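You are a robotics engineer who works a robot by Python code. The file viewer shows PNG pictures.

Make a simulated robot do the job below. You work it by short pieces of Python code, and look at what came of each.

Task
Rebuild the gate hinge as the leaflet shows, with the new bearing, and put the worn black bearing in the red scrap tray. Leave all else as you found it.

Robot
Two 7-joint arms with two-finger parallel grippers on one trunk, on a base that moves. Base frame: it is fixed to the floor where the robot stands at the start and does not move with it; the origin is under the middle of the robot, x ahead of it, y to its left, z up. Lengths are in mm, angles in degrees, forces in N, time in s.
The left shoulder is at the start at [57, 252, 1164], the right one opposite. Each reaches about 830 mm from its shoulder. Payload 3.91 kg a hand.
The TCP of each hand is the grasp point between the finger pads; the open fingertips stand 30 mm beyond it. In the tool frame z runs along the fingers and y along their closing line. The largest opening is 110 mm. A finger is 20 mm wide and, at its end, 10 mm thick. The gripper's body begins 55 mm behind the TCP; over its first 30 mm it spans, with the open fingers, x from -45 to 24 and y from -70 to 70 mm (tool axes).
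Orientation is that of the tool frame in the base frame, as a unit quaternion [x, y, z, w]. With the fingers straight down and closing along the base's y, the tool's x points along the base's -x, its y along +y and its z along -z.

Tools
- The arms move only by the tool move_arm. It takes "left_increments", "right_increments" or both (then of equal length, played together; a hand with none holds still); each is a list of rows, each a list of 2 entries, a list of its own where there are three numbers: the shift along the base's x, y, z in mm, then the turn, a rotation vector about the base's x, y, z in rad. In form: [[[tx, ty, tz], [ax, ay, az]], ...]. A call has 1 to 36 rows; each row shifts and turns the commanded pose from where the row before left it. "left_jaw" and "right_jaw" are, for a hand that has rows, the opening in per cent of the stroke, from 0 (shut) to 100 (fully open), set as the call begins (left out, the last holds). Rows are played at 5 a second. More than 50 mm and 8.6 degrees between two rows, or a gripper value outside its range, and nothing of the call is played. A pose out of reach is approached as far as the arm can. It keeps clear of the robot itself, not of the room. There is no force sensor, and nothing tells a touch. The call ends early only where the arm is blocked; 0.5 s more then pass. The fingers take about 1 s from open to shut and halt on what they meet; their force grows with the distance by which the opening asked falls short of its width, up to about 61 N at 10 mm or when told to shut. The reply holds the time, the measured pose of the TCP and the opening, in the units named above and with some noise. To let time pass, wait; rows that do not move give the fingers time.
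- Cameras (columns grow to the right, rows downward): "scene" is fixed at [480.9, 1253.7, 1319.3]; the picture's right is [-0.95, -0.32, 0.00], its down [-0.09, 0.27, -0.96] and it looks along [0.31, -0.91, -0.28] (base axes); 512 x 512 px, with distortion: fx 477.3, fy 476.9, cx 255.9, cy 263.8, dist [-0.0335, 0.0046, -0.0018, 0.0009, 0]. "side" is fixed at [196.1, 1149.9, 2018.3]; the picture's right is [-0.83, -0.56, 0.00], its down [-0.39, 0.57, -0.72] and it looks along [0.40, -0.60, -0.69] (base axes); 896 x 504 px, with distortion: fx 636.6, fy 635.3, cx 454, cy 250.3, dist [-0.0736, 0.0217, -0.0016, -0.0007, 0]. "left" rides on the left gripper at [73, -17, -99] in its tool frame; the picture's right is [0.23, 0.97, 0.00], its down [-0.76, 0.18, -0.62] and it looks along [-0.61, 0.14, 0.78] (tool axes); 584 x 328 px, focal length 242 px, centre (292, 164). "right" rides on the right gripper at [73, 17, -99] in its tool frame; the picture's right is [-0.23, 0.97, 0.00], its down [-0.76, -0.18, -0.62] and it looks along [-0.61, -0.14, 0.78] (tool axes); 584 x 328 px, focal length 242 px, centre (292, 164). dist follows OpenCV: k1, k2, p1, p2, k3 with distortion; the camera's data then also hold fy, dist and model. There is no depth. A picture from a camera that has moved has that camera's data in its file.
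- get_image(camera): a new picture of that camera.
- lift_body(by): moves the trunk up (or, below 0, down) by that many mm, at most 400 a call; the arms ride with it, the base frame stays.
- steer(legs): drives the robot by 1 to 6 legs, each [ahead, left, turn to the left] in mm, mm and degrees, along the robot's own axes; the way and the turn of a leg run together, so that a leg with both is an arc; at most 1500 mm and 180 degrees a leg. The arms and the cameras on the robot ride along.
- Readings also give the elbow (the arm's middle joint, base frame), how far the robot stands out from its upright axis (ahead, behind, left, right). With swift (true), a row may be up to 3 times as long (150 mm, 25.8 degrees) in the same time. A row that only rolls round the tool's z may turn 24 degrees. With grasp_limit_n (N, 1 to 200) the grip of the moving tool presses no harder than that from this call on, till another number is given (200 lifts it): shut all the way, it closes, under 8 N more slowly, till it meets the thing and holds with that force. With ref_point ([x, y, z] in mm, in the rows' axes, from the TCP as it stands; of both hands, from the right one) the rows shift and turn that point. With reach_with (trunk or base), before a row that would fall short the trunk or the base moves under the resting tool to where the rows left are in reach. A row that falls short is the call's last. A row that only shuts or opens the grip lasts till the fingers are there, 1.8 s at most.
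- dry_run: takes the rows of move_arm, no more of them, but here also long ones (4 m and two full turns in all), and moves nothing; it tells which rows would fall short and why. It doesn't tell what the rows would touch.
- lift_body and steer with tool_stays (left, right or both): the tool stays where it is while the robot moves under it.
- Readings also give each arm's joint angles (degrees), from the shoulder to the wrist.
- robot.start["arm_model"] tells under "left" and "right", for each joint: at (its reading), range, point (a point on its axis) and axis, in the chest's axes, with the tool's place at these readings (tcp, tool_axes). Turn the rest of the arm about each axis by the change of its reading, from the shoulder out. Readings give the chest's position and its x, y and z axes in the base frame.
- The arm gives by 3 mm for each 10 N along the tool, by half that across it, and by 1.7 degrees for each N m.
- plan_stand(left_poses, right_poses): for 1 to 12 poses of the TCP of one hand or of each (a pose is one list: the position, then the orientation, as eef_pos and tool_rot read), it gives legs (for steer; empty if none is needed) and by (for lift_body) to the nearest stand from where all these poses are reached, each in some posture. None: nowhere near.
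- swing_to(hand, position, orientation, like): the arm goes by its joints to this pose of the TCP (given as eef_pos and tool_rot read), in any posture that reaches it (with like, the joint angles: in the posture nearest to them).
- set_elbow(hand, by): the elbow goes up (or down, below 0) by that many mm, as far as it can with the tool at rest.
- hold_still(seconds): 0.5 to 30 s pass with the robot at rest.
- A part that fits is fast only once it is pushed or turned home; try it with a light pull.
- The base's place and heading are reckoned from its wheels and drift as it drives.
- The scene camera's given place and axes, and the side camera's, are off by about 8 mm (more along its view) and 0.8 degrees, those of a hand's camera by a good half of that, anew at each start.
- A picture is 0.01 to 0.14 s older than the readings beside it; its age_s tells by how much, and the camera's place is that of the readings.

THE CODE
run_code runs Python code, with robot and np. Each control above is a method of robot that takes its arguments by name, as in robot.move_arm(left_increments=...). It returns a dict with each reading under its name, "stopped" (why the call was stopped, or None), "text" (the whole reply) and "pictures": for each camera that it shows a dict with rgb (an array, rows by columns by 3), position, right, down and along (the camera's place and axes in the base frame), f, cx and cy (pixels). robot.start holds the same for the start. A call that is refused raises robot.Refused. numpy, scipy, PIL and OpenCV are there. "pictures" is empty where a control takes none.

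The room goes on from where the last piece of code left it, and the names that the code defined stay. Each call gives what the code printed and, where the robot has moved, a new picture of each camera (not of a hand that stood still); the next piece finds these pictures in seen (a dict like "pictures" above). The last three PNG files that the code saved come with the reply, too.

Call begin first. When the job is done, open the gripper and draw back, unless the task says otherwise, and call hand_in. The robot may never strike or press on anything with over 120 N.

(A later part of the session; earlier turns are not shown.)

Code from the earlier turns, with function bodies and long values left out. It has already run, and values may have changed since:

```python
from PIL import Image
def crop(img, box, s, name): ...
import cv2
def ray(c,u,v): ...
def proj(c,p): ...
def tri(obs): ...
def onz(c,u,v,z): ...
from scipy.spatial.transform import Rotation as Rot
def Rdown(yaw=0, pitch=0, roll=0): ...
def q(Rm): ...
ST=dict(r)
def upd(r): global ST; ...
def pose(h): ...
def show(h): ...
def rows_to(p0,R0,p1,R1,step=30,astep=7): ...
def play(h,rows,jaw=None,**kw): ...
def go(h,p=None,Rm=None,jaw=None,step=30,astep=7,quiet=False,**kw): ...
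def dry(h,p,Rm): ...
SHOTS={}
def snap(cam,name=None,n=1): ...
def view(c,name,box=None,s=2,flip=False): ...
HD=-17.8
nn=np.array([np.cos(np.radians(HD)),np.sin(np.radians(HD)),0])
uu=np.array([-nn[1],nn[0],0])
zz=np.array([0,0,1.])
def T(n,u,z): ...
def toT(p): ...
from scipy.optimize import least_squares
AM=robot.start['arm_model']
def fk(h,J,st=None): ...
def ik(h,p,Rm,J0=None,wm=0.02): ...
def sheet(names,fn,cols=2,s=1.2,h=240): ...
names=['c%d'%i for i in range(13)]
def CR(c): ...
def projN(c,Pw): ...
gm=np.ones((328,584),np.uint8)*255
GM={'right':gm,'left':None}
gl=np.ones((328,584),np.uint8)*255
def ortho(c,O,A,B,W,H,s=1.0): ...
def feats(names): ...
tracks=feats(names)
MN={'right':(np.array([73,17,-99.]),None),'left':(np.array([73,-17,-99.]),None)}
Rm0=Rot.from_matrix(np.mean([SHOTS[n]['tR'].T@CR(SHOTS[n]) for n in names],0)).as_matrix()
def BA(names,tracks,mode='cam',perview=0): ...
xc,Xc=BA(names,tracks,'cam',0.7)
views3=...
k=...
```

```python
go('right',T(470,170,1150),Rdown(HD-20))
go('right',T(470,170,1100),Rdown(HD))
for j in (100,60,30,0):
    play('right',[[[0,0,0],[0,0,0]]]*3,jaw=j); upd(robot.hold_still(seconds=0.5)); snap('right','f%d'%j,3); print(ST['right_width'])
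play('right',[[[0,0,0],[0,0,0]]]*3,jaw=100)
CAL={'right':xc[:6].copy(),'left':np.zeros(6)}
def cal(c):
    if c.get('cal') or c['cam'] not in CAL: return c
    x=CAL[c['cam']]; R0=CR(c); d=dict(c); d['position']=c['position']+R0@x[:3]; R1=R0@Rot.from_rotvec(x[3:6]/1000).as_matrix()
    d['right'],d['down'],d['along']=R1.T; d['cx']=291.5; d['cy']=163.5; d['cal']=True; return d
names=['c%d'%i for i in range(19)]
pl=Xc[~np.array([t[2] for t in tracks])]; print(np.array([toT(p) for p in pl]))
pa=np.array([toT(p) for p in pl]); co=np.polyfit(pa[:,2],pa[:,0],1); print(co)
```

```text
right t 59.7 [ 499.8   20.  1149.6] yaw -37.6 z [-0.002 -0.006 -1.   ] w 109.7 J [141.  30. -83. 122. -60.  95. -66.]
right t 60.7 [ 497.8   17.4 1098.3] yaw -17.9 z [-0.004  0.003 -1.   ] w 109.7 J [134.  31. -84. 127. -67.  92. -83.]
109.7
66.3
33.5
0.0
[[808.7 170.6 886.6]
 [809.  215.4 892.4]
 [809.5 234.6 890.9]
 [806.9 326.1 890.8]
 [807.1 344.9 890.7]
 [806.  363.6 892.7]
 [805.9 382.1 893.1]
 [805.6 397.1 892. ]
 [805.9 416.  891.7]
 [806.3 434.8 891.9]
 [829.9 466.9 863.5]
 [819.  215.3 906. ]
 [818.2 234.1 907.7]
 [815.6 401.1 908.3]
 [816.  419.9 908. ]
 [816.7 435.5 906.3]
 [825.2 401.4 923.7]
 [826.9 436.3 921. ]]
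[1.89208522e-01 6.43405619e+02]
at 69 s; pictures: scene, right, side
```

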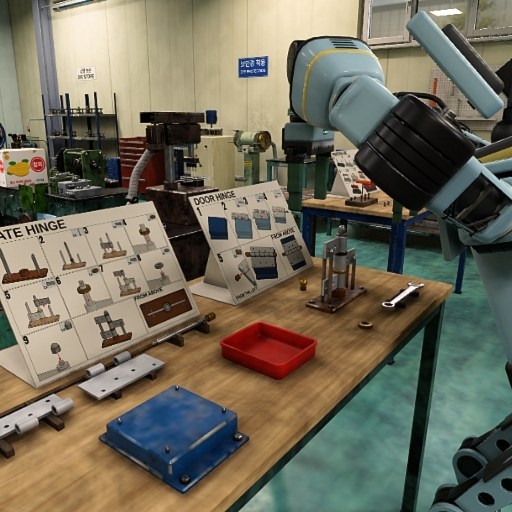

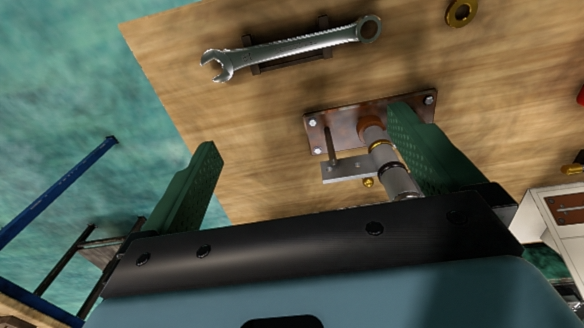

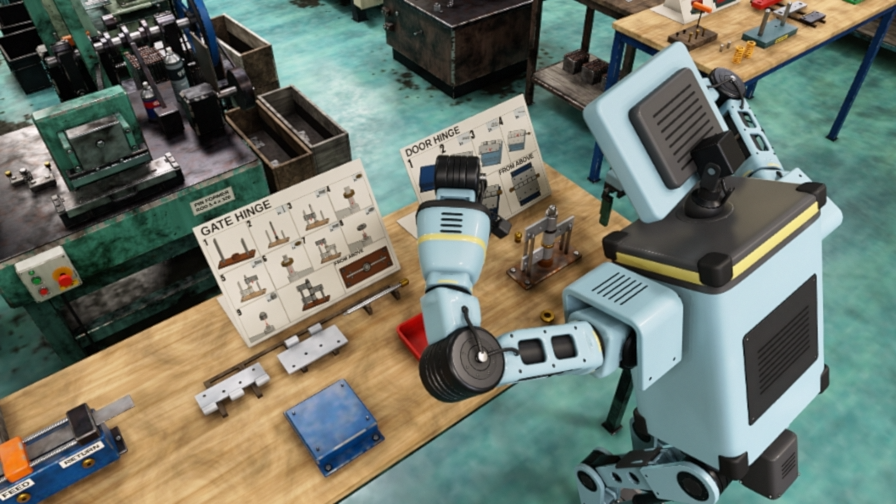

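```python
def feats(names,planes,thr=0.8,sr=10):
    tracks=[]; cs=[cal(SHOTS[n]) for n in names]
    for pk,(O,A,B,W,H) in enumerate(planes):
        os_=[]
        for c in cs:
            im,m,z=ortho(c,O,A,B,W,H); g=np.log(cv2.cvtColor(im,cv2.COLOR_RGB2GRAY).astype(np.float32)+10)
            g=cv2.GaussianBlur(g,(0,0),1.0)-cv2.GaussianBlur(g,(0,0),5)
            m=cv2.erode(m,np.ones((9,9),np.uint8)); m[z>520]=0
            os_.append((g,m,z))
        hw=16
        for y in range(hw+sr,H-hw-sr,20):
            for x in range(hw+sr,W-hw-sr,20):
                ok=[i for i,(g,m,z) in enumerate(os_) if m[y-hw-2:y+hw+3,x-hw-2:x+hw+3].min()>0]
                if len(ok)<3: continue
                best=[]
                for ref in sorted(ok,key=lambda i:abs(os_[i][2][y,x]-280))[:3]:
                    t=os_[ref][0][y-hw:y+hw+1,x-hw:x+hw+1]
                    tr=[(ref,projN(cs[ref],O+x*A+y*B)[0])]
                    for i in ok:
                        if i==ref: continue
                        res=cv2.matchTemplate(os_[i][0][y-hw-sr:y+hw+sr+1,x-hw-sr:x+hw+sr+1],t,cv2.TM_CCOEFF_NORMED)
                        _,mx,_,(a,b)=cv2.minMaxLoc(res)
                        if mx<thr or a in(0,2*sr) or b in(0,2*sr): continue
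                        ca=res[b,a-1]-2*mx+res[b,a+1]; cb=res[b-1,a]-2*mx+res[b+1,a]
                        if ca>-0.015 or cb>-0.015: continue
                        da=0.5*(res[b,a-1]-res[b,a+1])/ca; db=0.5*(res[b-1,a]-res[b+1,a])/cb
                        tr.append((i,projN(cs[i],O+(x+a+da-sr)*A+(y+b+db-sr)*B)[0]))
                    if len(tr)>len(best): best=tr
                if len(best)>=3: tracks.append((O+x*A+y*B,best,pk==0))
    return tracks
up=T(0.56,0,1); up/=np.linalg.norm(up)
ua=T(-0.012,1,0); ua/=np.linalg.norm(ua)
planes=[(T(395,-30,851.5),uu,nn,700,400),(T(788,70,853),ua,up,420,320)]
tracks=feats(names,planes); print(len(tracks),sum(t[2] for t in tracks),np.bincount([i for t in tracks for i,_ in t[1]]))
xc,Xc=BA(names,tracks,'cam',0.7); xd,Xd=BA(names,tracks,'tool',0.7)
print('tool-frame offsets',Rm0@xc[:3],Rm0@xd[:3])
```

```text
436 367 [156 195 138 102  91 112  99 121 177 134 190 181 191  51 128  68 119  88
 148]
cam 0.7 mount [ -2.25  -1.8  -10.59  10.67 -11.25  -3.01  -0.5   -0.5 ] med err 0.046 table z [849.4 849.6 850.6]
[[ 0.4  0.3  0.4  0.  -0.7  1. ]
 [ 1.6  0.1 -0.2  0.4 -0.1 -0.2]
 [-0.3  0.2  0.2  0.8 -0.5 -0.4]
 [ 0.2 -0.2 -0.1 -0.1  0.3  0.5]
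 [ 0.1 -0.  -0.5  0.1 -0.8  0.7]
 [ 0.  -0.  -0.5 -0.3 -0.3 -1.1]
 [-0.4  0.5  0.3  0.7  0.6 -0.6]
 [ 0.1  0.1 -0.1  0.5 -0.1 -1.2]
 [ 0.4 -0.2 -0.3 -2.1  0.3 -0.9]
 [-0.4 -1.1 -0.5  0.2  0.3  0.1]
 [-0.7 -0.1 -0.  -0.   0.6  0.5]
 [-0.1 -0.2  0.9  0.4 -0.5 -1. ]
 [-0.2 -0.5  0.8 -1.8  0.5  2.3]
 [ 0.3  0.8 -0.4  0.9 -0.5 -1. ]
 [-0.   0.  -0.3 -0.5 -0.2  0.6]
 [-0.5 -0.1 -0.1 -0.4  0.8  0.4]
 [-0.   0.1  0.2  0.2 -0.3 -0.2]
 [-0.  -0.1 -0.1  0.1  0.5  0.4]
 [ 0.4  0.1  1.  -1.  -1.1  0.1]]
tool 0.7 mount [ -2.96  -1.81 -10.34  10.54 -10.69  -4.47  -0.5   -0.5 ] med err 0.045 table z [850.5 850.7 851.6]
[[-0.2  0.4  0.1  0.   0.7  1.5]
 [ 0.6 -0.  -0.2  1.4 -0.4  0.8]
 [-0.1  0.2  0.4  0.5 -1.3 -0.3]
 [ 1.  -0.   0.2 -0.7 -0.7  0.1]
 [-0.7  0.2 -0.6  0.6  0.3  0.1]
 [-0.2 -0.1  0.4 -0.1  0.1 -0.7]
 [-0.5 -0.2  1.1 -0.6  0.4 -1.1]
 [ 0.   0.1  0.7  0.1  0.4 -0.5]
 [ 0.7  0.9 -0.3  0.1 -0.2 -1. ]
 [-0.3 -1.  -0.8 -0.6  0.9  0.2]
 [ 0.  -0.7 -0.5 -0.6  0.2  1.3]
 [ 0.1  0.3  0.   0.8 -0.7  1. ]
 [-0.2 -0.2 -0.1  0.5  0.5 -0. ]
 [-0.2 -0.1  0.1 -0.1  0.3 -0.7]
 [-0.4 -0.7  0.3 -1.2  0.1  1. ]
 [ 0.2  0.7 -0.7  0.8 -0.3  0.2]
 [ 0.8 -0.4  0.5 -0.9 -1.8 -1.3]
 [-0.  -0.  -0.1  0.9  1.2 -0.6]
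 [ 0.3  0.4 -0.5 -0.2  0.4  0.1]]
tool-frame offsets [ 8.31116659 -0.38030719 -7.16330879] [ 8.32241409 -1.09773728 -6.95978628]
at 69 s; pictures: none, as the robot has not moved
```

```python
def rmean(Rs): return Rot.from_matrix(np.array(Rs)).mean().as_matrix()
MOUNT={'right':(MN['right'][0]+Rm0@xd[:3], Rm0@Rot.from_rotvec(xd[3:6]/1000).as_matrix())}
CAL['right']=xc[:6].copy()
def cal(c):
    if c.get('cal') or c['cam'] not in CAL: return c
    x=CAL[c['cam']]; R0=CR(c); d=dict(c); p1=c['position']+R0@x[:3]; R1=R0@Rot.from_rotvec(x[3:6]/1000).as_matrix()
    if c['cam'] in MOUNT:
        mp,mR=MOUNT[c['cam']]; p1=(p1+c['tp']+c['tR']@mp)/2; R1=rmean([R1,c['tR']@mR])
        d['fR']=R1@mR.T; d['fp']=p1-d['fR']@mp
    d['position']=p1; d['right'],d['down'],d['along']=R1.T; d['cx']=291.5; d['cy']=163.5; d['cal']=True; return d
print(MOUNT)
def overlay(c,polys,box,s,name=None,flip=False,gain=1.0):
    x0,y0,x1,y1=[int(b) for b in box]
    im=np.array(Image.fromarray(np.clip(255*(c['rgb']/255.)**(1/gain),0,255).astype(np.uint8)).crop((x0,y0,x1,y1)).resize(((x1-x0)*s,(y1-y0)*s),Image.BICUBIC)).copy()
    for pl in polys:
        col=(255,0,0)
        if isinstance(pl,tuple): pl,col=pl
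        pl=np.array(pl,float).reshape(-1,3); uv=np.array([proj(c,p) for p in pl]); uv=((uv-[x0,y0]+0.5)*s-0.5)
        if len(pl)==1: cv2.drawMarker(im,tuple(int(round(a)) for a in uv[0]),col,cv2.MARKER_CROSS,12,1)
        else: cv2.polylines(im,[np.round(uv*16).astype(np.int32)],False,col,1,cv2.LINE_AA,4)
    if flip: im=im[::-1,::-1].copy()
    if name: Image.fromarray(im).save(name)
    return im
def tw(c,pts): return np.array(pts,float)@c['fR'].T+c['fp']
ims=[]
for j in (100,60,30,0):
    c=cal(SHOTS['f%d'%j]); w=c['w']/2
    pol=[tw(c,[[-10,sg*w,-20],[-10,sg*w,30],[10,sg*w,30],[10,sg*w,-20]]) for sg in(1,-1)]+[tw(c,[[10,sg*w,30],[10,sg*(w+10),30]]) for sg in(1,-1)]
    ims.append(overlay(c,pol,(160,85,440,215),4,gain=1.6))
Image.fromarray(np.vstack(ims[:2])).save('a.png');Image.fromarray(np.vstack(ims[2:])).save('b.png')
```

```text
{'right': (array([  81.32241409,   15.90226272, -105.95978628]), array([[-0.22995514, -0.76895677, -0.59651163],
       [ 0.97314102, -0.17486519, -0.14972885],
       [ 0.01082589, -0.61492085,  0.78851452]]))}
at 69 s; pictures: a.png, b.png
```

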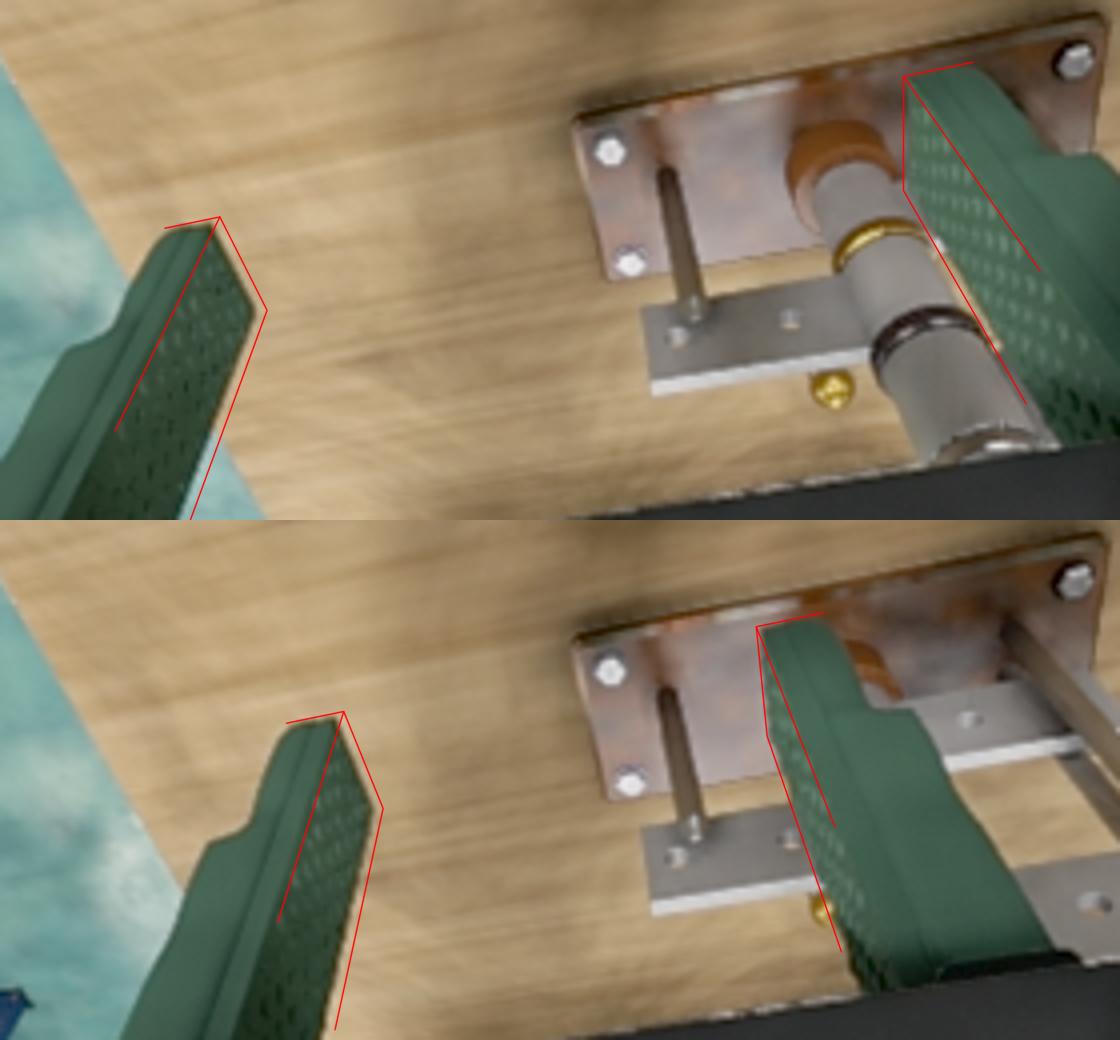

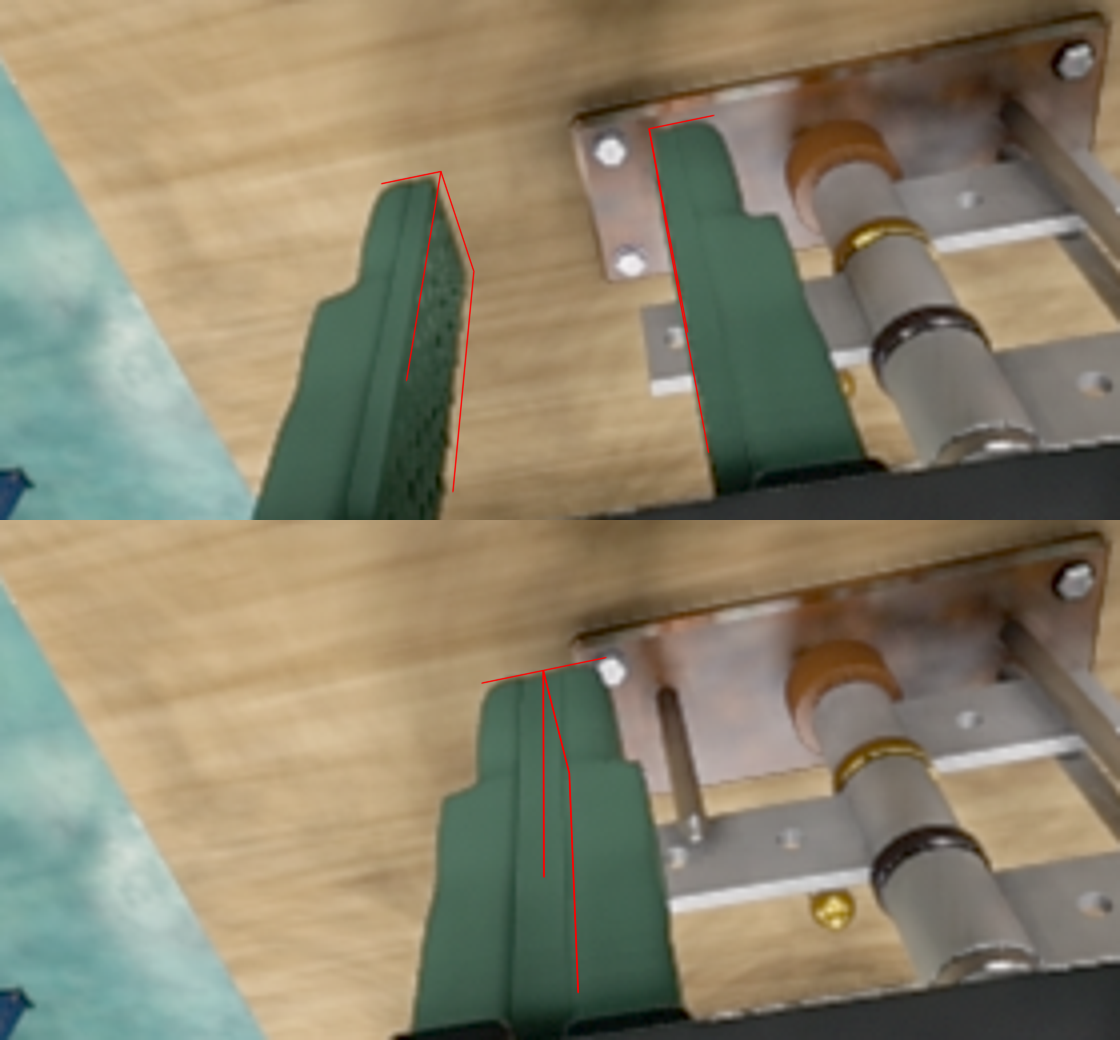

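```python
MOUNT['right'][0][1]+=0.5
def circ(p,r,n=48,a0=0): 
    a=np.radians(a0)+np.linspace(0,2*np.pi,n+1); return np.array(p)+r*np.c_[np.cos(a),np.sin(a),0*a]
def zoom(n,P0,half=40,s=8,polys=[],gain=1.3,flip=False):
    c=cal(SHOTS[n] if isinstance(n,str) else n); u,v=proj(c,P0); box=(int(u)-half,int(v)-half,int(u)+half,int(v)+half)
    im=overlay(c,polys,box,s,gain=gain,flip=flip); cv2.putText(im,'%s %d,%d x%d'%(n if isinstance(n,str) else '',box[0],box[1],s),(3,14),0,0.5,(255,255,0),1); return im
def grid(ims,cols,fn):
    while len(ims)%cols: ims.append(np.zeros_like(ims[0]))
    Image.fromarray(np.vstack([np.hstack(ims[i:i+cols]) for i in range(0,len(ims),cols)])).save(fn)
obs=[(cal(SHOTS['c0']),828/2.4,323/2.4),(cal(SHOTS['c1']),705/2.4,313/2.4),(cal(SHOTS['c2']),744/2.4,284/2.4),(cal(SHOTS['c3']),369/1.2,131/1.2),(cal(SHOTS['c5']),363/1.2,(414-288)/1.2)]
p,e=tri(obs); print(p,toT(p),e); H0=p.copy()
grid([zoom(n,H0-[0,0,25],half=38,s=6) for n in ['c1','c2','c3','c4','c5','c10','c11','c16','c17']],3,'a.png')
```

```text
[ 649.4311755    60.15510822 1040.85860987] [ 600.   255.8 1040.9] [array([-0.4,  0.7]), array([-0.8, -0.3]), array([-0.4, -1.1]), array([ 2.3, -1.6]), array([0.2, 2.1])]
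at 69 s; pictures: a.png
```

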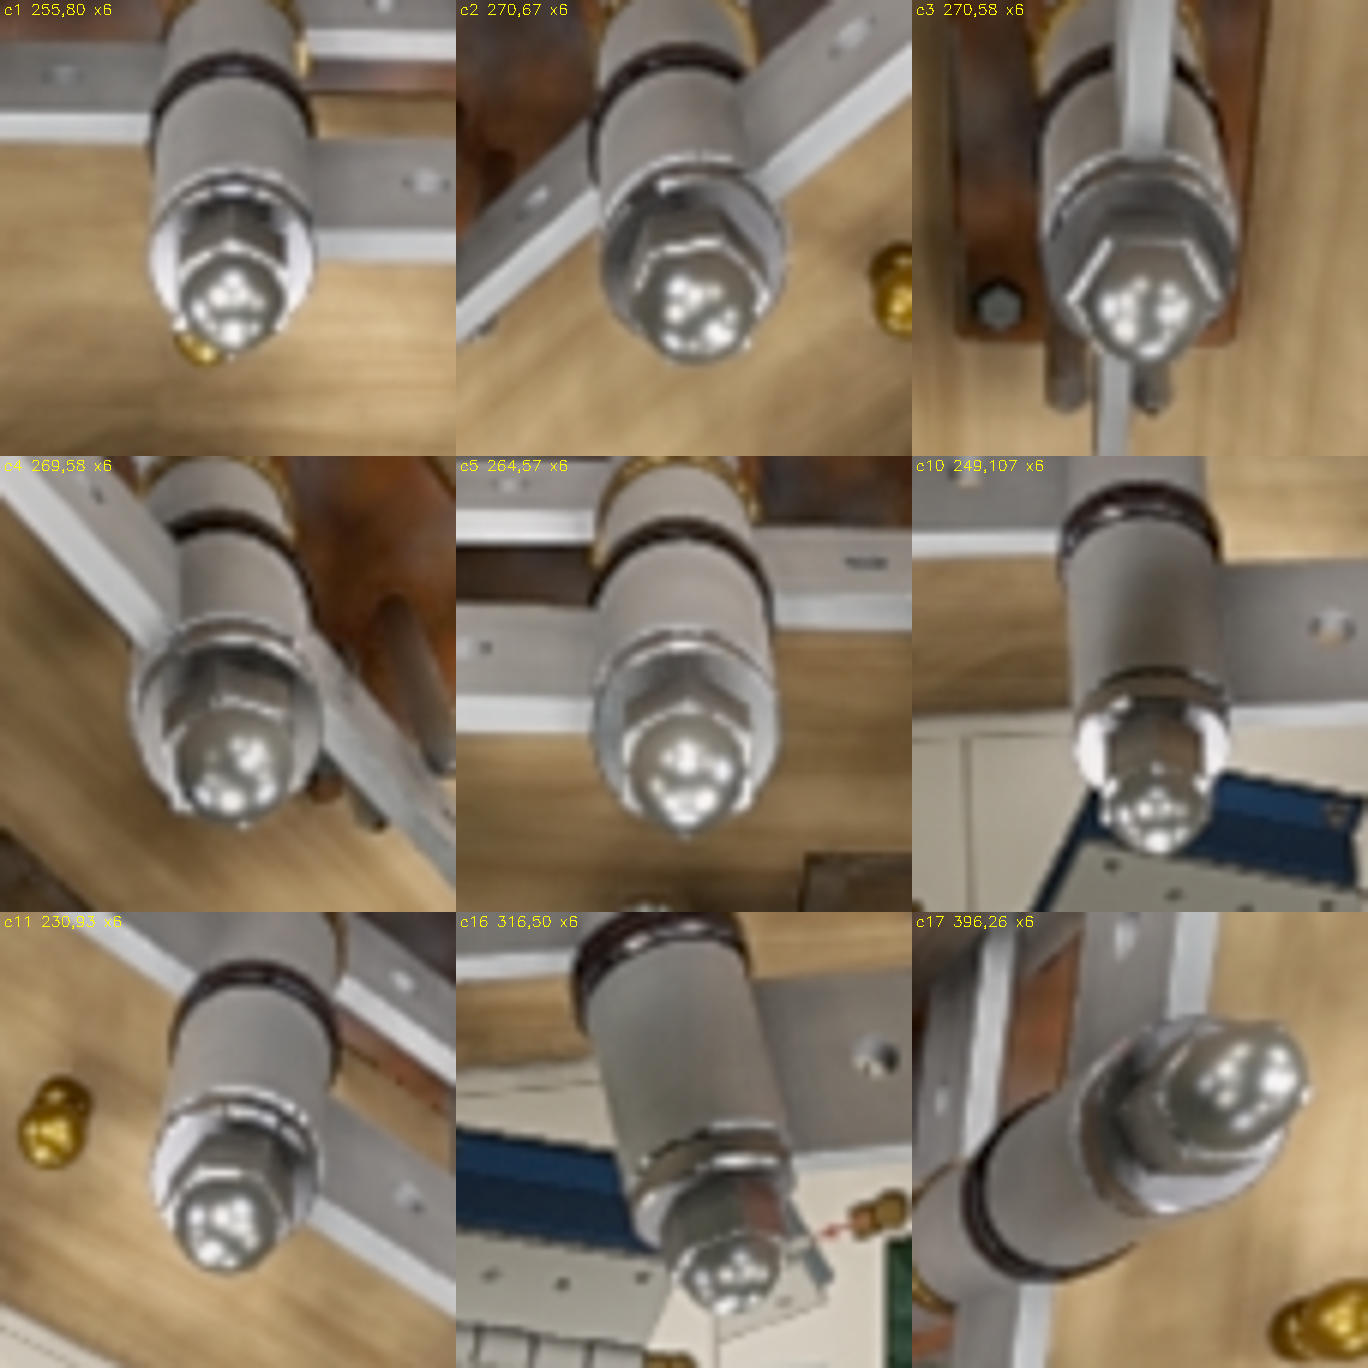

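```python
mpL=np.array([73,-17,-99.]); mRL=np.array([[0.2275,0.9738,0],[-0.7615,0.178,-0.623],[-0.607,0.142,0.782]]).T
def lookpose(target,az,el,dist,spin,upang=20):
    # camera at az (deg from +u toward -n), elevation el; target seen upang above the picture centre; spin 0: picture upside down (gripper above)
    d=-(np.cos(np.radians(el))*(np.cos(np.radians(az))*uu-np.sin(np.radians(az))*nn)+np.sin(np.radians(el))*zz)
    cp=target-d*dist
    dn=zz-d*(d@zz); dn/=np.linalg.norm(dn); dn=Rot.from_rotvec(d*np.radians(spin)).apply(dn)
    rt=np.cross(dn,d); Rc=np.array([rt,dn,d]).T@Rot.from_euler('x',-upang,degrees=True).as_matrix()
    Rt=Rc@mRL.T; Rt=Rot.from_matrix(Rt).as_matrix(); return cp-Rt@mpL,Rt
tg=T(600,256,1020)
for az in (25,40):
  for spin in (0,45,90,135,180,-135,-90,-45):
    p,Rt=lookpose(tg,az,8,250,spin)
    print(az,spin,toT(p),toT(Rt[:,2]*100),ik('left',p,Rt))
```

```text
25 0 [ 546.9  369.7 1077.6] [ 37.8 -81.1 -44.7] (array([ -34.,  116.,   56.,  140., -109.,   15., -168.]), 0.0, array([ 351.6,  798.5, 1230. ]))
25 45 [ 520.9  359.4 1066.1] [ 58.7 -72.7 -35.5] (array([ -47.,  116.,   63.,  144., -154.,   22., -172.]), 36.0, array([ 365.4,  796.7, 1200. ]))
25 90 [ 508.8  358.  1038.3] [ 68.5 -71.6 -13.2] (array([ -22.,  140.,   44.,  144., -164.,   34., -172.]), 106.7, array([ 409.9,  708.4, 1326.2]))
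25 135 [ 517.7  366.5 1010.7] [ 61.4 -78.4   9.1] (array([ -66.,  114.,   50.,  137.,   87.,   37., -172.]), 38.6, array([ 354.6,  804.8, 1137.6]))
25 180 [542.4 379.8 999.2] [ 41.6 -89.1  18.3] (array([ -66.,  113.,   57.,  125.,   48.,   33., -172.]), 45.3, array([ 351.3,  806.7, 1140.7]))
25 -135 [ 568.4  390.1 1010.8] [ 20.6 -97.4   9.1] (array([ -66.,  113.,   69.,  121.,   11.,   29., -172.]), 45.6, array([ 354.7,  805.2, 1146.3]))
25 -90 [ 580.5  391.4 1038.5] [ 10.8 -98.5 -13.2] (array([ -66.,  113.,   80.,  123.,  -28.,   25., -172.]), 36.7, array([ 357.6,  803.9, 1151.8]))
25 -45 [ 571.6  383.  1066.2] [ 18.  -91.8 -35.5] (array([ -66.,  113.,   88.,  131.,  -67.,   24., -172.]), 20.8, array([ 356.4,  804.6, 1155.8]))
40 0 [ 519.3  352.1 1077.6] [ 57.5 -68.5 -44.7] (array([ -48.,  119.,   75.,  144., -129.,   33., -139.]), 35.3, array([ 381.6,  786. , 1205.5]))
40 45 [ 496.8  335.4 1066.1] [ 75.6 -55.1 -35.5] (array([ -58.,  131.,   82.,  144., -146.,   52., -165.]), 79.3, array([ 439.2,  741.4, 1184.3]))
40 90 [ 485.5  330.9 1038.3] [ 84.7 -51.5 -13.2] (array([ -41.,  147.,   59.,  144., -164.,   63., -172.]), 112.0, array([ 474. ,  668.5, 1265.3]))
40 135 [ 491.9  341.4 1010.7] [ 79.6 -59.9   9.1] (array([ -66.,  115.,   45.,  138.,   89.,   45., -172.]), 97.6, array([ 362.4,  800.4, 1135.8]))
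40 180 [512.3 360.6 999.2] [ 63.2 -75.3  18.3] (array([ -66.,  105.,   60.,  134.,   49.,   22., -172.]), 96.7, array([ 314.2,  822.8, 1142.5]))
40 -135 [ 534.8  377.3 1010.8] [ 45.1 -88.8   9.1] (array([ -66.,  106.,   71.,  137.,   10.,    6., -172.]), 66.4, array([ 320.2,  820.8, 1147.4]))
40 -90 [ 546.1  381.8 1038.5] [ 36.  -92.4 -13.2] (array([ -42.,  114.,   42.,  136., -102.,  -17., -101.]), 0.1, array([ 351.5,  804.4, 1198.7]))
40 -45 [ 539.7  371.3 1066.2] [ 41.1 -84.  -35.5] (array([ -15.,  128.,   25.,  143.,  -56.,  -16., -172.]), 0.1, array([ 357.4,  764.3, 1306.6]))
at 69 s; pictures: none, as the robot has not moved
```

```python
def margin(h,J): rg=np.array(AM[h]['range']); return min((J-rg[:,0]).min(),(rg[:,1]-J).min())
for az in (0,15,30):
  for el in (10,20):
    for spin in (0,-20):
      p,Rt=lookpose(tg,az,el,280,spin)
      s=ik('left',p,Rt); print(az,el,spin,toT(p),s,margin('left',s[0]))
p,Rt=lookpose(tg,25,12,280,0); print(toT(p)); dry('left',p,Rt)
```

```text
0 10 0 [ 599.9  409.  1087.1] (array([ -12.,  143.,   18.,  113., -150.,  -45., -131.]), 0.0, array([ 384.7,  702.9, 1359. ])) 4.0
0 10 -20 [ 613.5  409.4 1084.8] (array([ -66.,  118.,   96.,  130.,  -89.,   36., -172.]), 112.5, array([ 381.7,  789.8, 1159.8])) 0.0
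0 20 0 [ 599.9  395.  1112.7] (array([  -7.,  147.,   21.,  112., -161.,  -43., -115.]), 0.0, array([ 372.4,  681.2, 1387.8])) 0.0
0 20 -20 [ 613.5  395.8 1110.5] (array([ -66.,  126.,  108.,  124.,  -80.,   58., -172.]), 100.4, array([ 417.2,  763.3, 1165.3])) 0.0
15 10 0 [ 560.3  403.7 1087.1] (array([  -2.,  137.,   14.,  131., -136.,  -24., -138.]), 0.0, array([ 338.2,  732.3, 1365.7])) 10.0
15 10 -20 [ 573.3  407.6 1084.8] (array([ -66.,  112.,   95.,  136.,  -88.,   33., -172.]), 57.0, array([ 351.3,  807.2, 1159.7])) 0.0
15 20 0 [ 564.   390.2 1112.7] (array([   4.,  147.,   16.,  128., -147.,  -25., -117.]), 0.0, array([ 327.1,  683.5, 1414.1])) 0.0
15 20 -20 [ 576.8  394.5 1110.5] (array([ -66.,  119.,  106.,  130.,  -79.,   53., -172.]), 44.9, array([ 388.2,  785.4, 1165. ])) 0.0
30 10 0 [ 523.5  388.4 1087.1] (array([ -27.,  111.,   54.,  144., -103.,   20., -169.]), 10.6, array([ 323.4,  811. , 1232.2])) 0.0
30 10 -20 [ 535.   395.6 1084.8] (array([ -46.,  107.,   72.,  141.,  -85.,   24., -172.]), 0.4, array([ 319. ,  819.9, 1190. ])) 0.0
30 20 0 [ 530.5  376.3 1112.7] (array([ -22.,  118.,   60.,  142.,  -92.,   32., -167.]), 0.0, array([ 343.3,  789.5, 1271. ])) 2.0
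30 20 -20 [ 541.8  383.8 1110.5] (array([ -26.,  116.,   61.,  137.,  -74.,   30., -170.]), 0.0, array([ 342.2,  796.1, 1254.5])) 2.0
[ 536.3  392.4 1092.4]
left hand would fall short: row 12, 13 (row 12: joint 4, 7 at its end (1 is at the shoulder); short by 20.0 mm and 7.0 degrees; another posture of the arm reaches the last pose; with reach_with the robot looks for a place from which the rows are in reach)
at 69 s; pictures: scene, side
```

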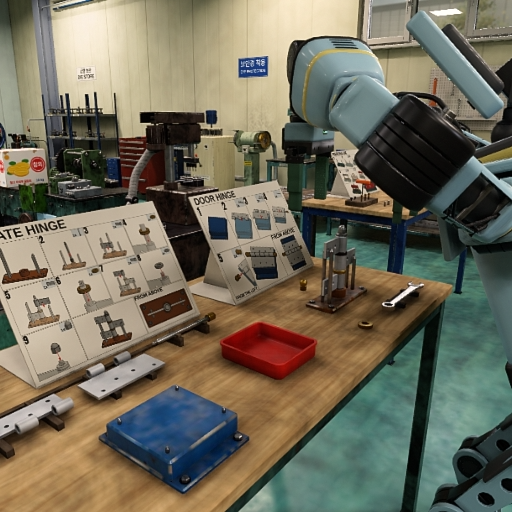

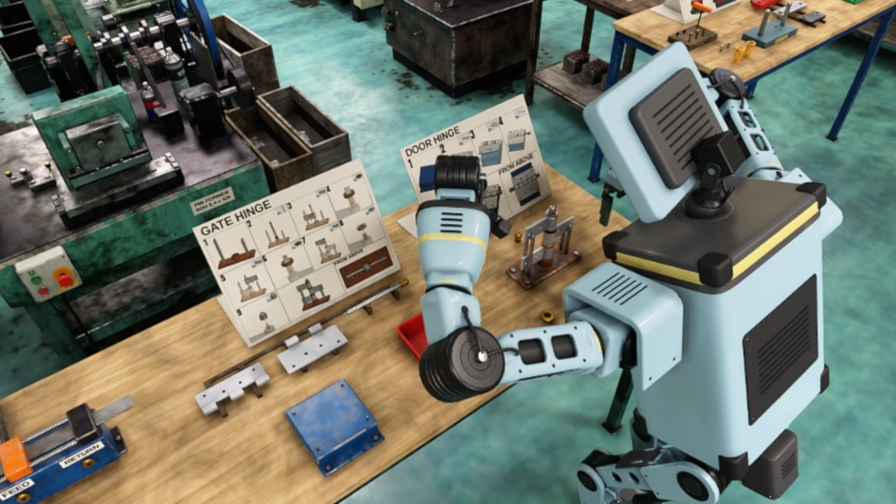

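```python
rng=np.random.default_rng(0)
def ikall(h,p,Rt,n=14):
    rg=np.array(AM[h]['range']); out=[]
    for i in range(n):
        J0=rng.uniform(rg[:,0]*0.7,rg[:,1]*0.7); J0[3]=100
        mid=rg.mean(1); hw=(rg[:,1]-rg[:,0])/2
        def f(J):
            a,b,_=fk(h,J); return np.r_[a-p,Rot.from_matrix(b@Rt.T).as_rotvec()*200,((J-mid)/hw)**3*2]
        s=least_squares(f,J0,bounds=(rg[:,0],rg[:,1]),max_nfev=60)
        if np.linalg.norm(s.fun[:6])<1.5 and not any(np.abs(s.x-o[0]).max()<15 for o in out): out.append((s.x.round(0),round(margin(h,s.x)),toT(fk(h,s.x)[2][3])))
    return sorted(out,key=lambda o:-o[1])
for az,el,spin in [(20,10,0),(20,10,180),(-20,10,0)]:
    p,Rt=lookpose(tg,az,el,280,spin); print(az,el,spin,toT(p))
    for o in ikall('left',p,Rt): print('   ',o)
```

```text
20 10 0 [ 547.6  399.7 1087.1]
    (array([ 73.,  64., -38., 136.,  95., -50., -21.]), 8, array([ 336.4,  801. , 1069.6]))
    (array([ -7., 122.,  27., 136.,  -7.,  10.,  93.]), 8, array([ 323.8,  783.4, 1304.3]))
    (array([102.,  72., -72., 136., -79.,  36., 156.]), 8, array([ 329.2,  816.8, 1139.7]))
20 10 180 [ 543.   412.7 1009.2]
    (array([ 21.,  43., -10., 127., -54.,  37., -86.]), 17, array([215. , 733.8, 911.9]))
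    (array([ 19.,  26.,   1., 127., 109., -54., 106.]), 17, array([203.4, 656.8, 859. ]))
    (array([  92.,   73., -101.,  127., -136.,  -31.,    5.]), 17, array([ 313.8,  818.8, 1104.9]))
    (array([ 123.,   67., -137.,  127.,   60.,   42.,  172.]), 0, array([ 350.9,  807.4, 1157.8]))
-20 10 0 [ 652.3  399.8 1087.1]
    (array([110.,  46., -79.,  85., -36.,  77.,  93.]), 38, array([ 454. ,  726. , 1141.7]))
    (array([ 92.,  39., -49.,  85., 126., -88., -76.]), 27, array([ 459. ,  701.1, 1069.8]))
at 69 s; pictures: none, as the robot has not moved
```

```python
pL,RL=lookpose(tg,-12,10,280,0); p_sw=T(560,620,1220)
Jt=ik('left',p_sw,RL,J0=[115,50,-79,95,-36,77,93]); print(Jt, ik('left',pL,RL,J0=Jt[0]))
for pp,RR,J0_ in [(p_sw,RL,[115,50,-79,95,-36,77,93])]:
    J1=ik('left',pp,RR,J0=J0_)[0]; J0=np.array(ST['left_joint angles'])
    for s in np.linspace(0,1,9):
        a,b,pts=fk('left',J0+(J1-J0)*s); print(toT(a),toT(pts[3]),toT(pts[5]))
```

```text
(array([123.,  74., -73.,  88., -26., 100.,  99.]), 0.0, array([ 316.2,  821.6, 1183.5])) (array([110.,  53., -80.,  97., -37.,  66.,  99.]), 0.0, array([ 424. ,  757. , 1145.7]))
[ 480.6  643.3 1203. ] [ 254.4  817.  1276.9] [ 481.5  643.2 1393. ]
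[ 472.6  667.5 1201.3] [ 228.2  827.3 1257. ] [ 475.3  697.9 1388.9]
[ 469.8  683.1 1195.7] [ 213.5  835.1 1230.9] [ 471.8  746.6 1374.8]
[ 473.9  689.4 1188.9] [ 211.5  840.1 1203.4] [ 475.4  784.3 1353.5]
[ 484.9  686.7 1184.1] [ 221.5  841.9 1179.5] [ 488.7  808.1 1330.2]
[ 501.4  675.9 1184.2] [ 241.2  840.7 1163.3] [ 511.2  817.1 1311. ]
[ 520.8  658.9 1190.7] [ 266.9  836.6 1158. ] [ 539.5  812.7 1300.7]
[ 540.4  638.3 1203.8] [ 293.8  829.9 1165.2] [ 568.6  798.5 1302.1]
[ 558.1  617.2 1223. ] [ 317.3  821.  1184.7] [ 593.7  779.3 1315.6]
at 69 s; pictures: none, as the robot has not moved
```

```python
r=upd(robot.swing_to(hand='left',position=list(p_sw),orientation=q(RL),like=[123,74,-73,88,-26,100,99])); show('left')
upd(robot.hold_still(seconds=0.5)); snap('left','l0',3)
dry('left',pL+uu*40,RL)
```

```text
left t 74.8 [ 723.3  419.5 1221.1] yaw -126.2 z [-0.437 -0.761 -0.479] w 110.2 J [120.  74. -79.  88. -26.  98.  95.]
every row is in reach
at 75 s; pictures: scene, left, side
```

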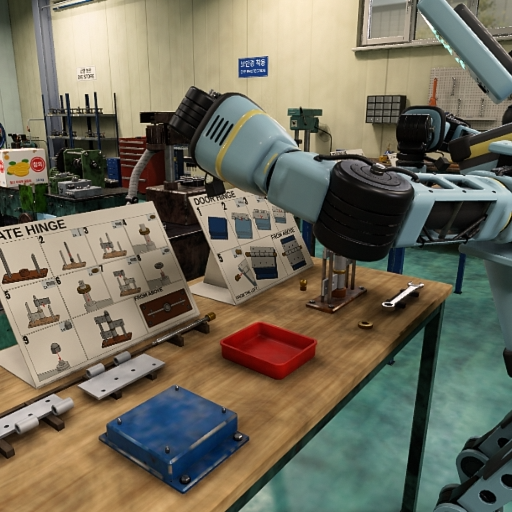

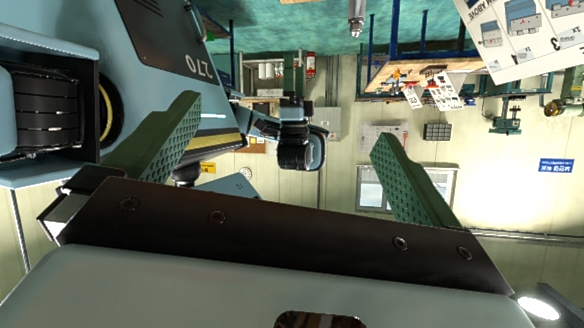

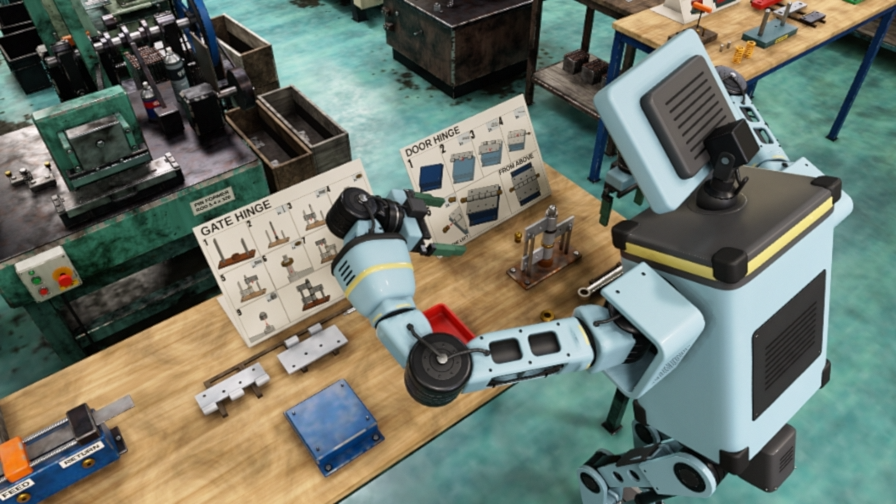

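```python
print(ST['text'])
for i,(az,el,d) in enumerate([(-5,35,330),(-20,25,300),(-12,10,280)]):
    p,Rt=lookpose(tg,az,el,d,0); r=go('left',p,Rt,step=25)
    if r['stopped']: break
    upd(robot.hold_still(seconds=0.5)); c=snap('left','l%d'%(i+1),3)
view(c,'a.png',box=(170,0,410,200),s=5,flip=True); show('right')
```

```text
time: 75.3
left_eef_pos: [723.4, 419.5, 1221.1]
left_tool_rot: [0.788, 0.344, -0.41, 0.305]
left_width: 110.2
left_joint angles: [119.5, 74.5, -78.8, 87.5, -26.2, 97.8, 94.6]
left_elbow: [542.5, 689.1, 1207.9]
right_eef_pos: [497.6, 17.8, 1098.8]
right_tool_rot: [0.156, 0.988, 0.001, -0.002]
right_width: 109.8
right_joint angles: [126.7, 30.8, -85.4, 127.1, -71.8, 91.6, -82.8]
right_elbow: [415.1, -280.8, 1268.0]
trunk travel left (down, up): [-446.0, 69.0]
robot x, y, heading: [218.2, 196.7, -17.8]
stands out: [508.0, 280.0, 627.0, 459.0]
chest position: [243.2, 193.0, 1195.7]
chest axes: [[0.8869, -0.2855, -0.3632], [0.3064, 0.9519, 0.0], [0.3457, -0.1113, 0.9317]]
left t 77.7 [ 707.4  198.2 1173.8] yaw -123.7 z [-0.234 -0.547 -0.804] w 110.2 J [126.  49. -84. 101. -54.  77. 126.]
left t 79.2 [ 741.5  178.6 1132.6] yaw -137.1 z [-0.442 -0.573 -0.69 ] w 110.2 J [117.  43. -80.  86. -46.  82. 102.]
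left t 80.8 [ 725.1  191.7 1086.8] yaw -126.2 z [-0.438 -0.76  -0.48 ] w 110.2 J [106.  52. -77.  96. -40.  68. 100.]
right t 81.3 [ 497.6   17.2 1098.7] yaw -17.9 z [-0.004  0.003 -1.   ] w 109.8 J [131.  31. -82. 127. -68.  94. -82.]
at 81 s; pictures: scene, left, side, a.png
```

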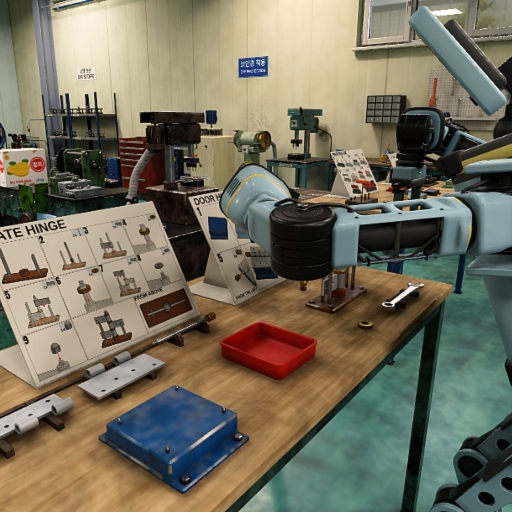

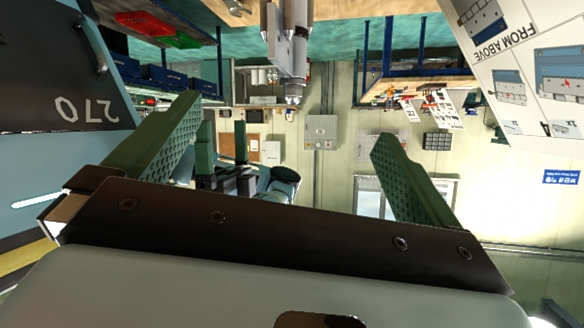

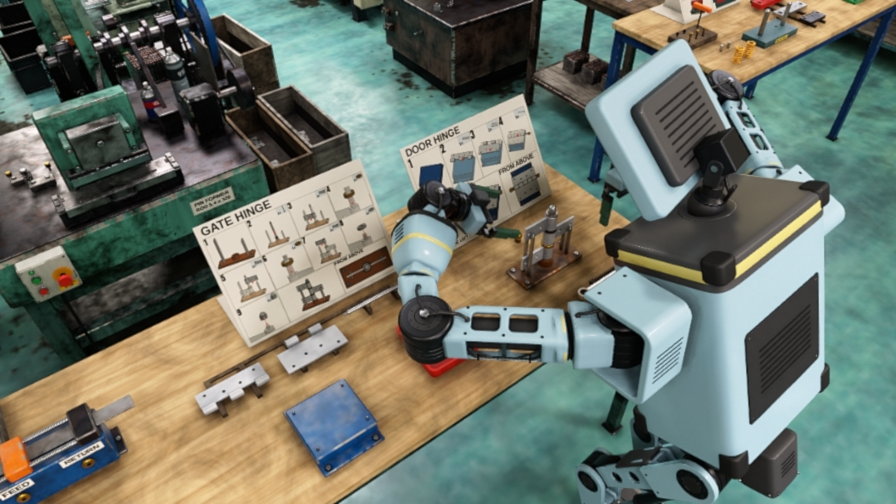

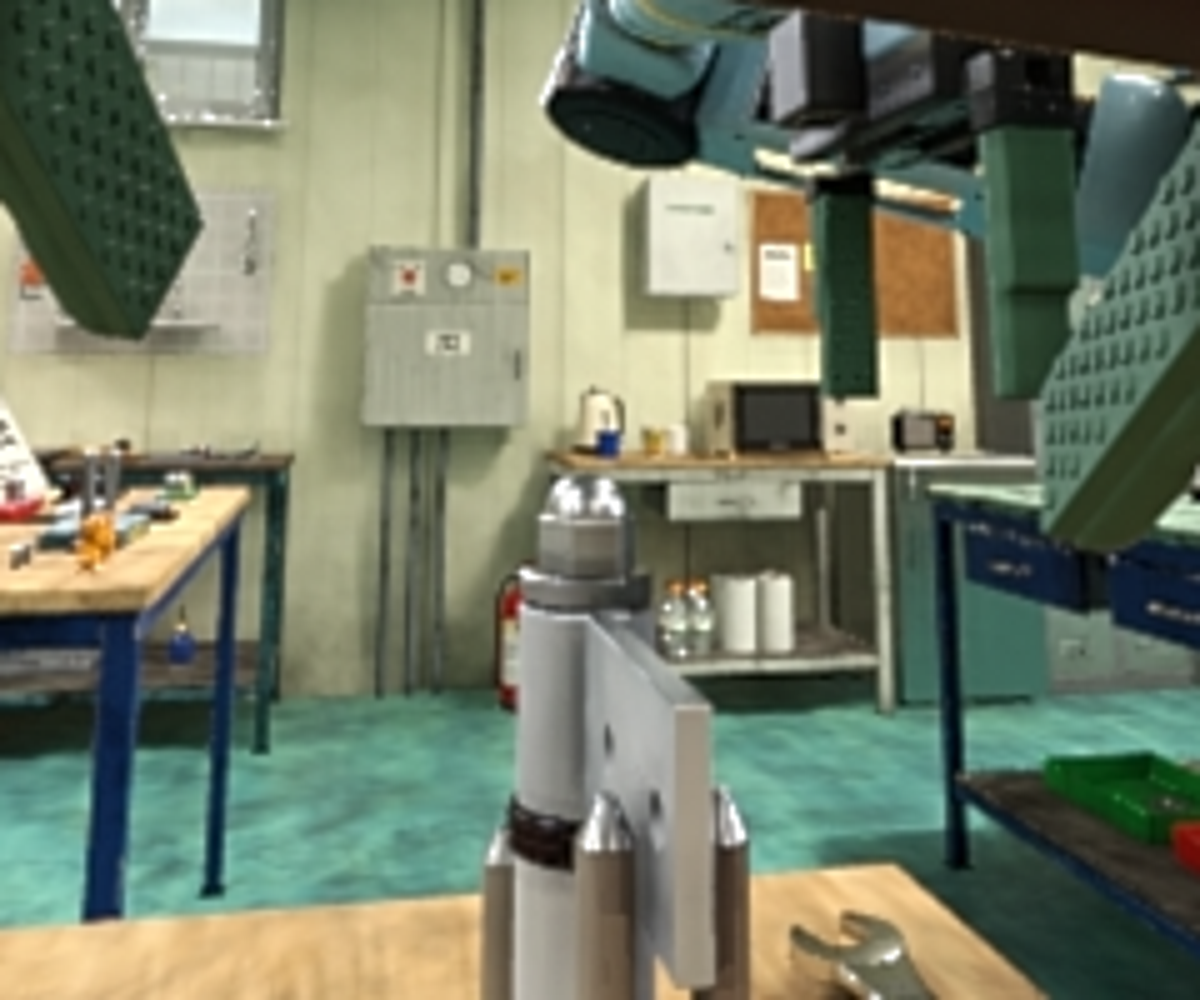

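```python
for i,(az,el,d,sp) in enumerate([(-5,50,330,0),(10,55,340,-15)]):
    p,Rt=lookpose(T(590,290,980),az,el,d,sp); print(toT(p),ik('left',p,Rt))
c=SHOTS['l3']
grid([overlay(c,[],(170,80,220,130),10,gain=1.3),overlay(c,[],(355,120,405,170),10,gain=1.3)],2,'b.png')
sheet(['l1','l2'],'a.png')
```

```text
[ 599.2  395.8 1168.1] (array([134.,  43., -85., 102., -60.,  86., 135.]), 0.0, array([ 444.1,  713.4, 1258.1]))
[ 583.3  386.5 1184. ] (array([141.,  41., -90., 103., -56.,  87., 166.]), 0.0, array([ 439. ,  702.6, 1289.1]))
at 81 s; pictures: b.png, a.png
```

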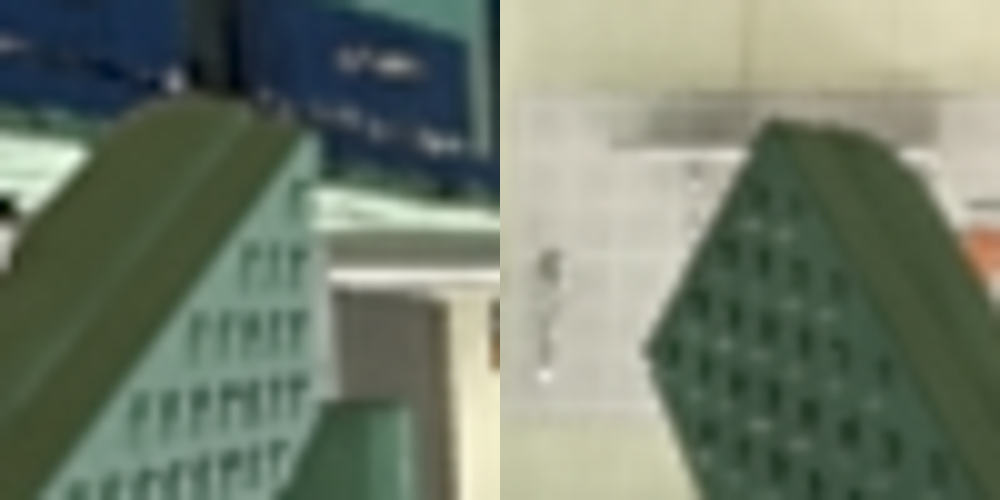

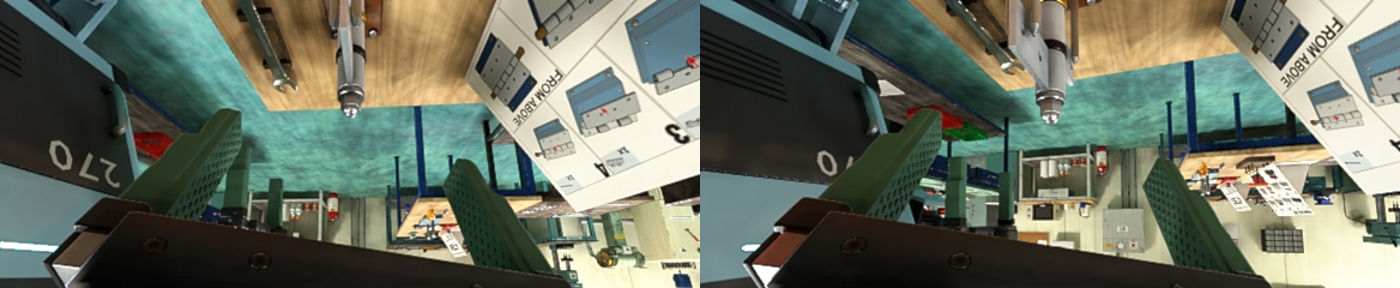

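```python
for i,(az,el,d,sp) in enumerate([(-5,52,330,0),(-30,62,330,0)]):
    p,Rt=lookpose(T(590,290,980),az,el,d,sp); r=go('left',p,Rt,step=25)
    if r['stopped']: break
    upd(robot.hold_still(seconds=0.5)); c=snap('left','l%d'%(i+4),3)
lnames=['l1','l2','l3','l4','l5']
RmL=rmean([SHOTS[n]['tR'].T@CR(SHOTS[n]) for n in lnames])
fing3=np.array([[10,-55.3,30],[10,55.3,30],[-10,55.3,30.]]); fing2=np.array([[170+31.8-.5,80+12.2-.5],[355+27.2-.5,120+11.8-.5],[355+14.3-.5,120+35.3-.5]])
def ffing(x):
    p=mpL+RmL@x[:3]; Rr=RmL@Rot.from_rotvec(x[3:6]/1000).as_matrix(); d=(fing3-p)@Rr
    return (np.c_[291.5+242.3*d[:,0]/d[:,2],163.5+242.3*d[:,1]/d[:,2]]-fing2).ravel()
s=least_squares(lambda x:np.r_[ffing(x),x[:3]/5,x[3:]/9],np.zeros(6)); print(s.x.round(1),s.fun.round(1)); CAL['left']=s.x.copy()
alln=names+lnames
planes=[(T(395,-30,850.3),uu,nn,700,400),(T(788,70,853),ua,up,420,320)]
tr2=feats(alln,planes,sr=12); print(np.bincount([i for t in tr2 for i,_ in t[1]]))
sheet(['l4','l5'],'a.png')
```

```text
left t 83.1 [ 688.   188.9 1172.4] yaw -125.2 z [-0.121 -0.314 -0.942] w 110.2 J [135.  41. -86. 102. -60.  87. 137.]
left t 84.8 [ 698.5  138.8 1184.3] yaw -150.8 z [-0.123 -0.106 -0.987] w 110.2 J [137.  26. -87.  87. -62.  99. 113.]
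[-0.7  1.1 -2.9 -1.   0.1 -1. ] [-0.   0.1  0.2 -0.7 -0.3  0.7 -0.1  0.2 -0.6 -0.1  0.  -0.1]
[158 198 130 132  91 107  99 120 174 135 184 189 188  52 126  64 119  97
 164 106  63  48 137 114]
at 85 s; pictures: scene, left, side, a.png
```

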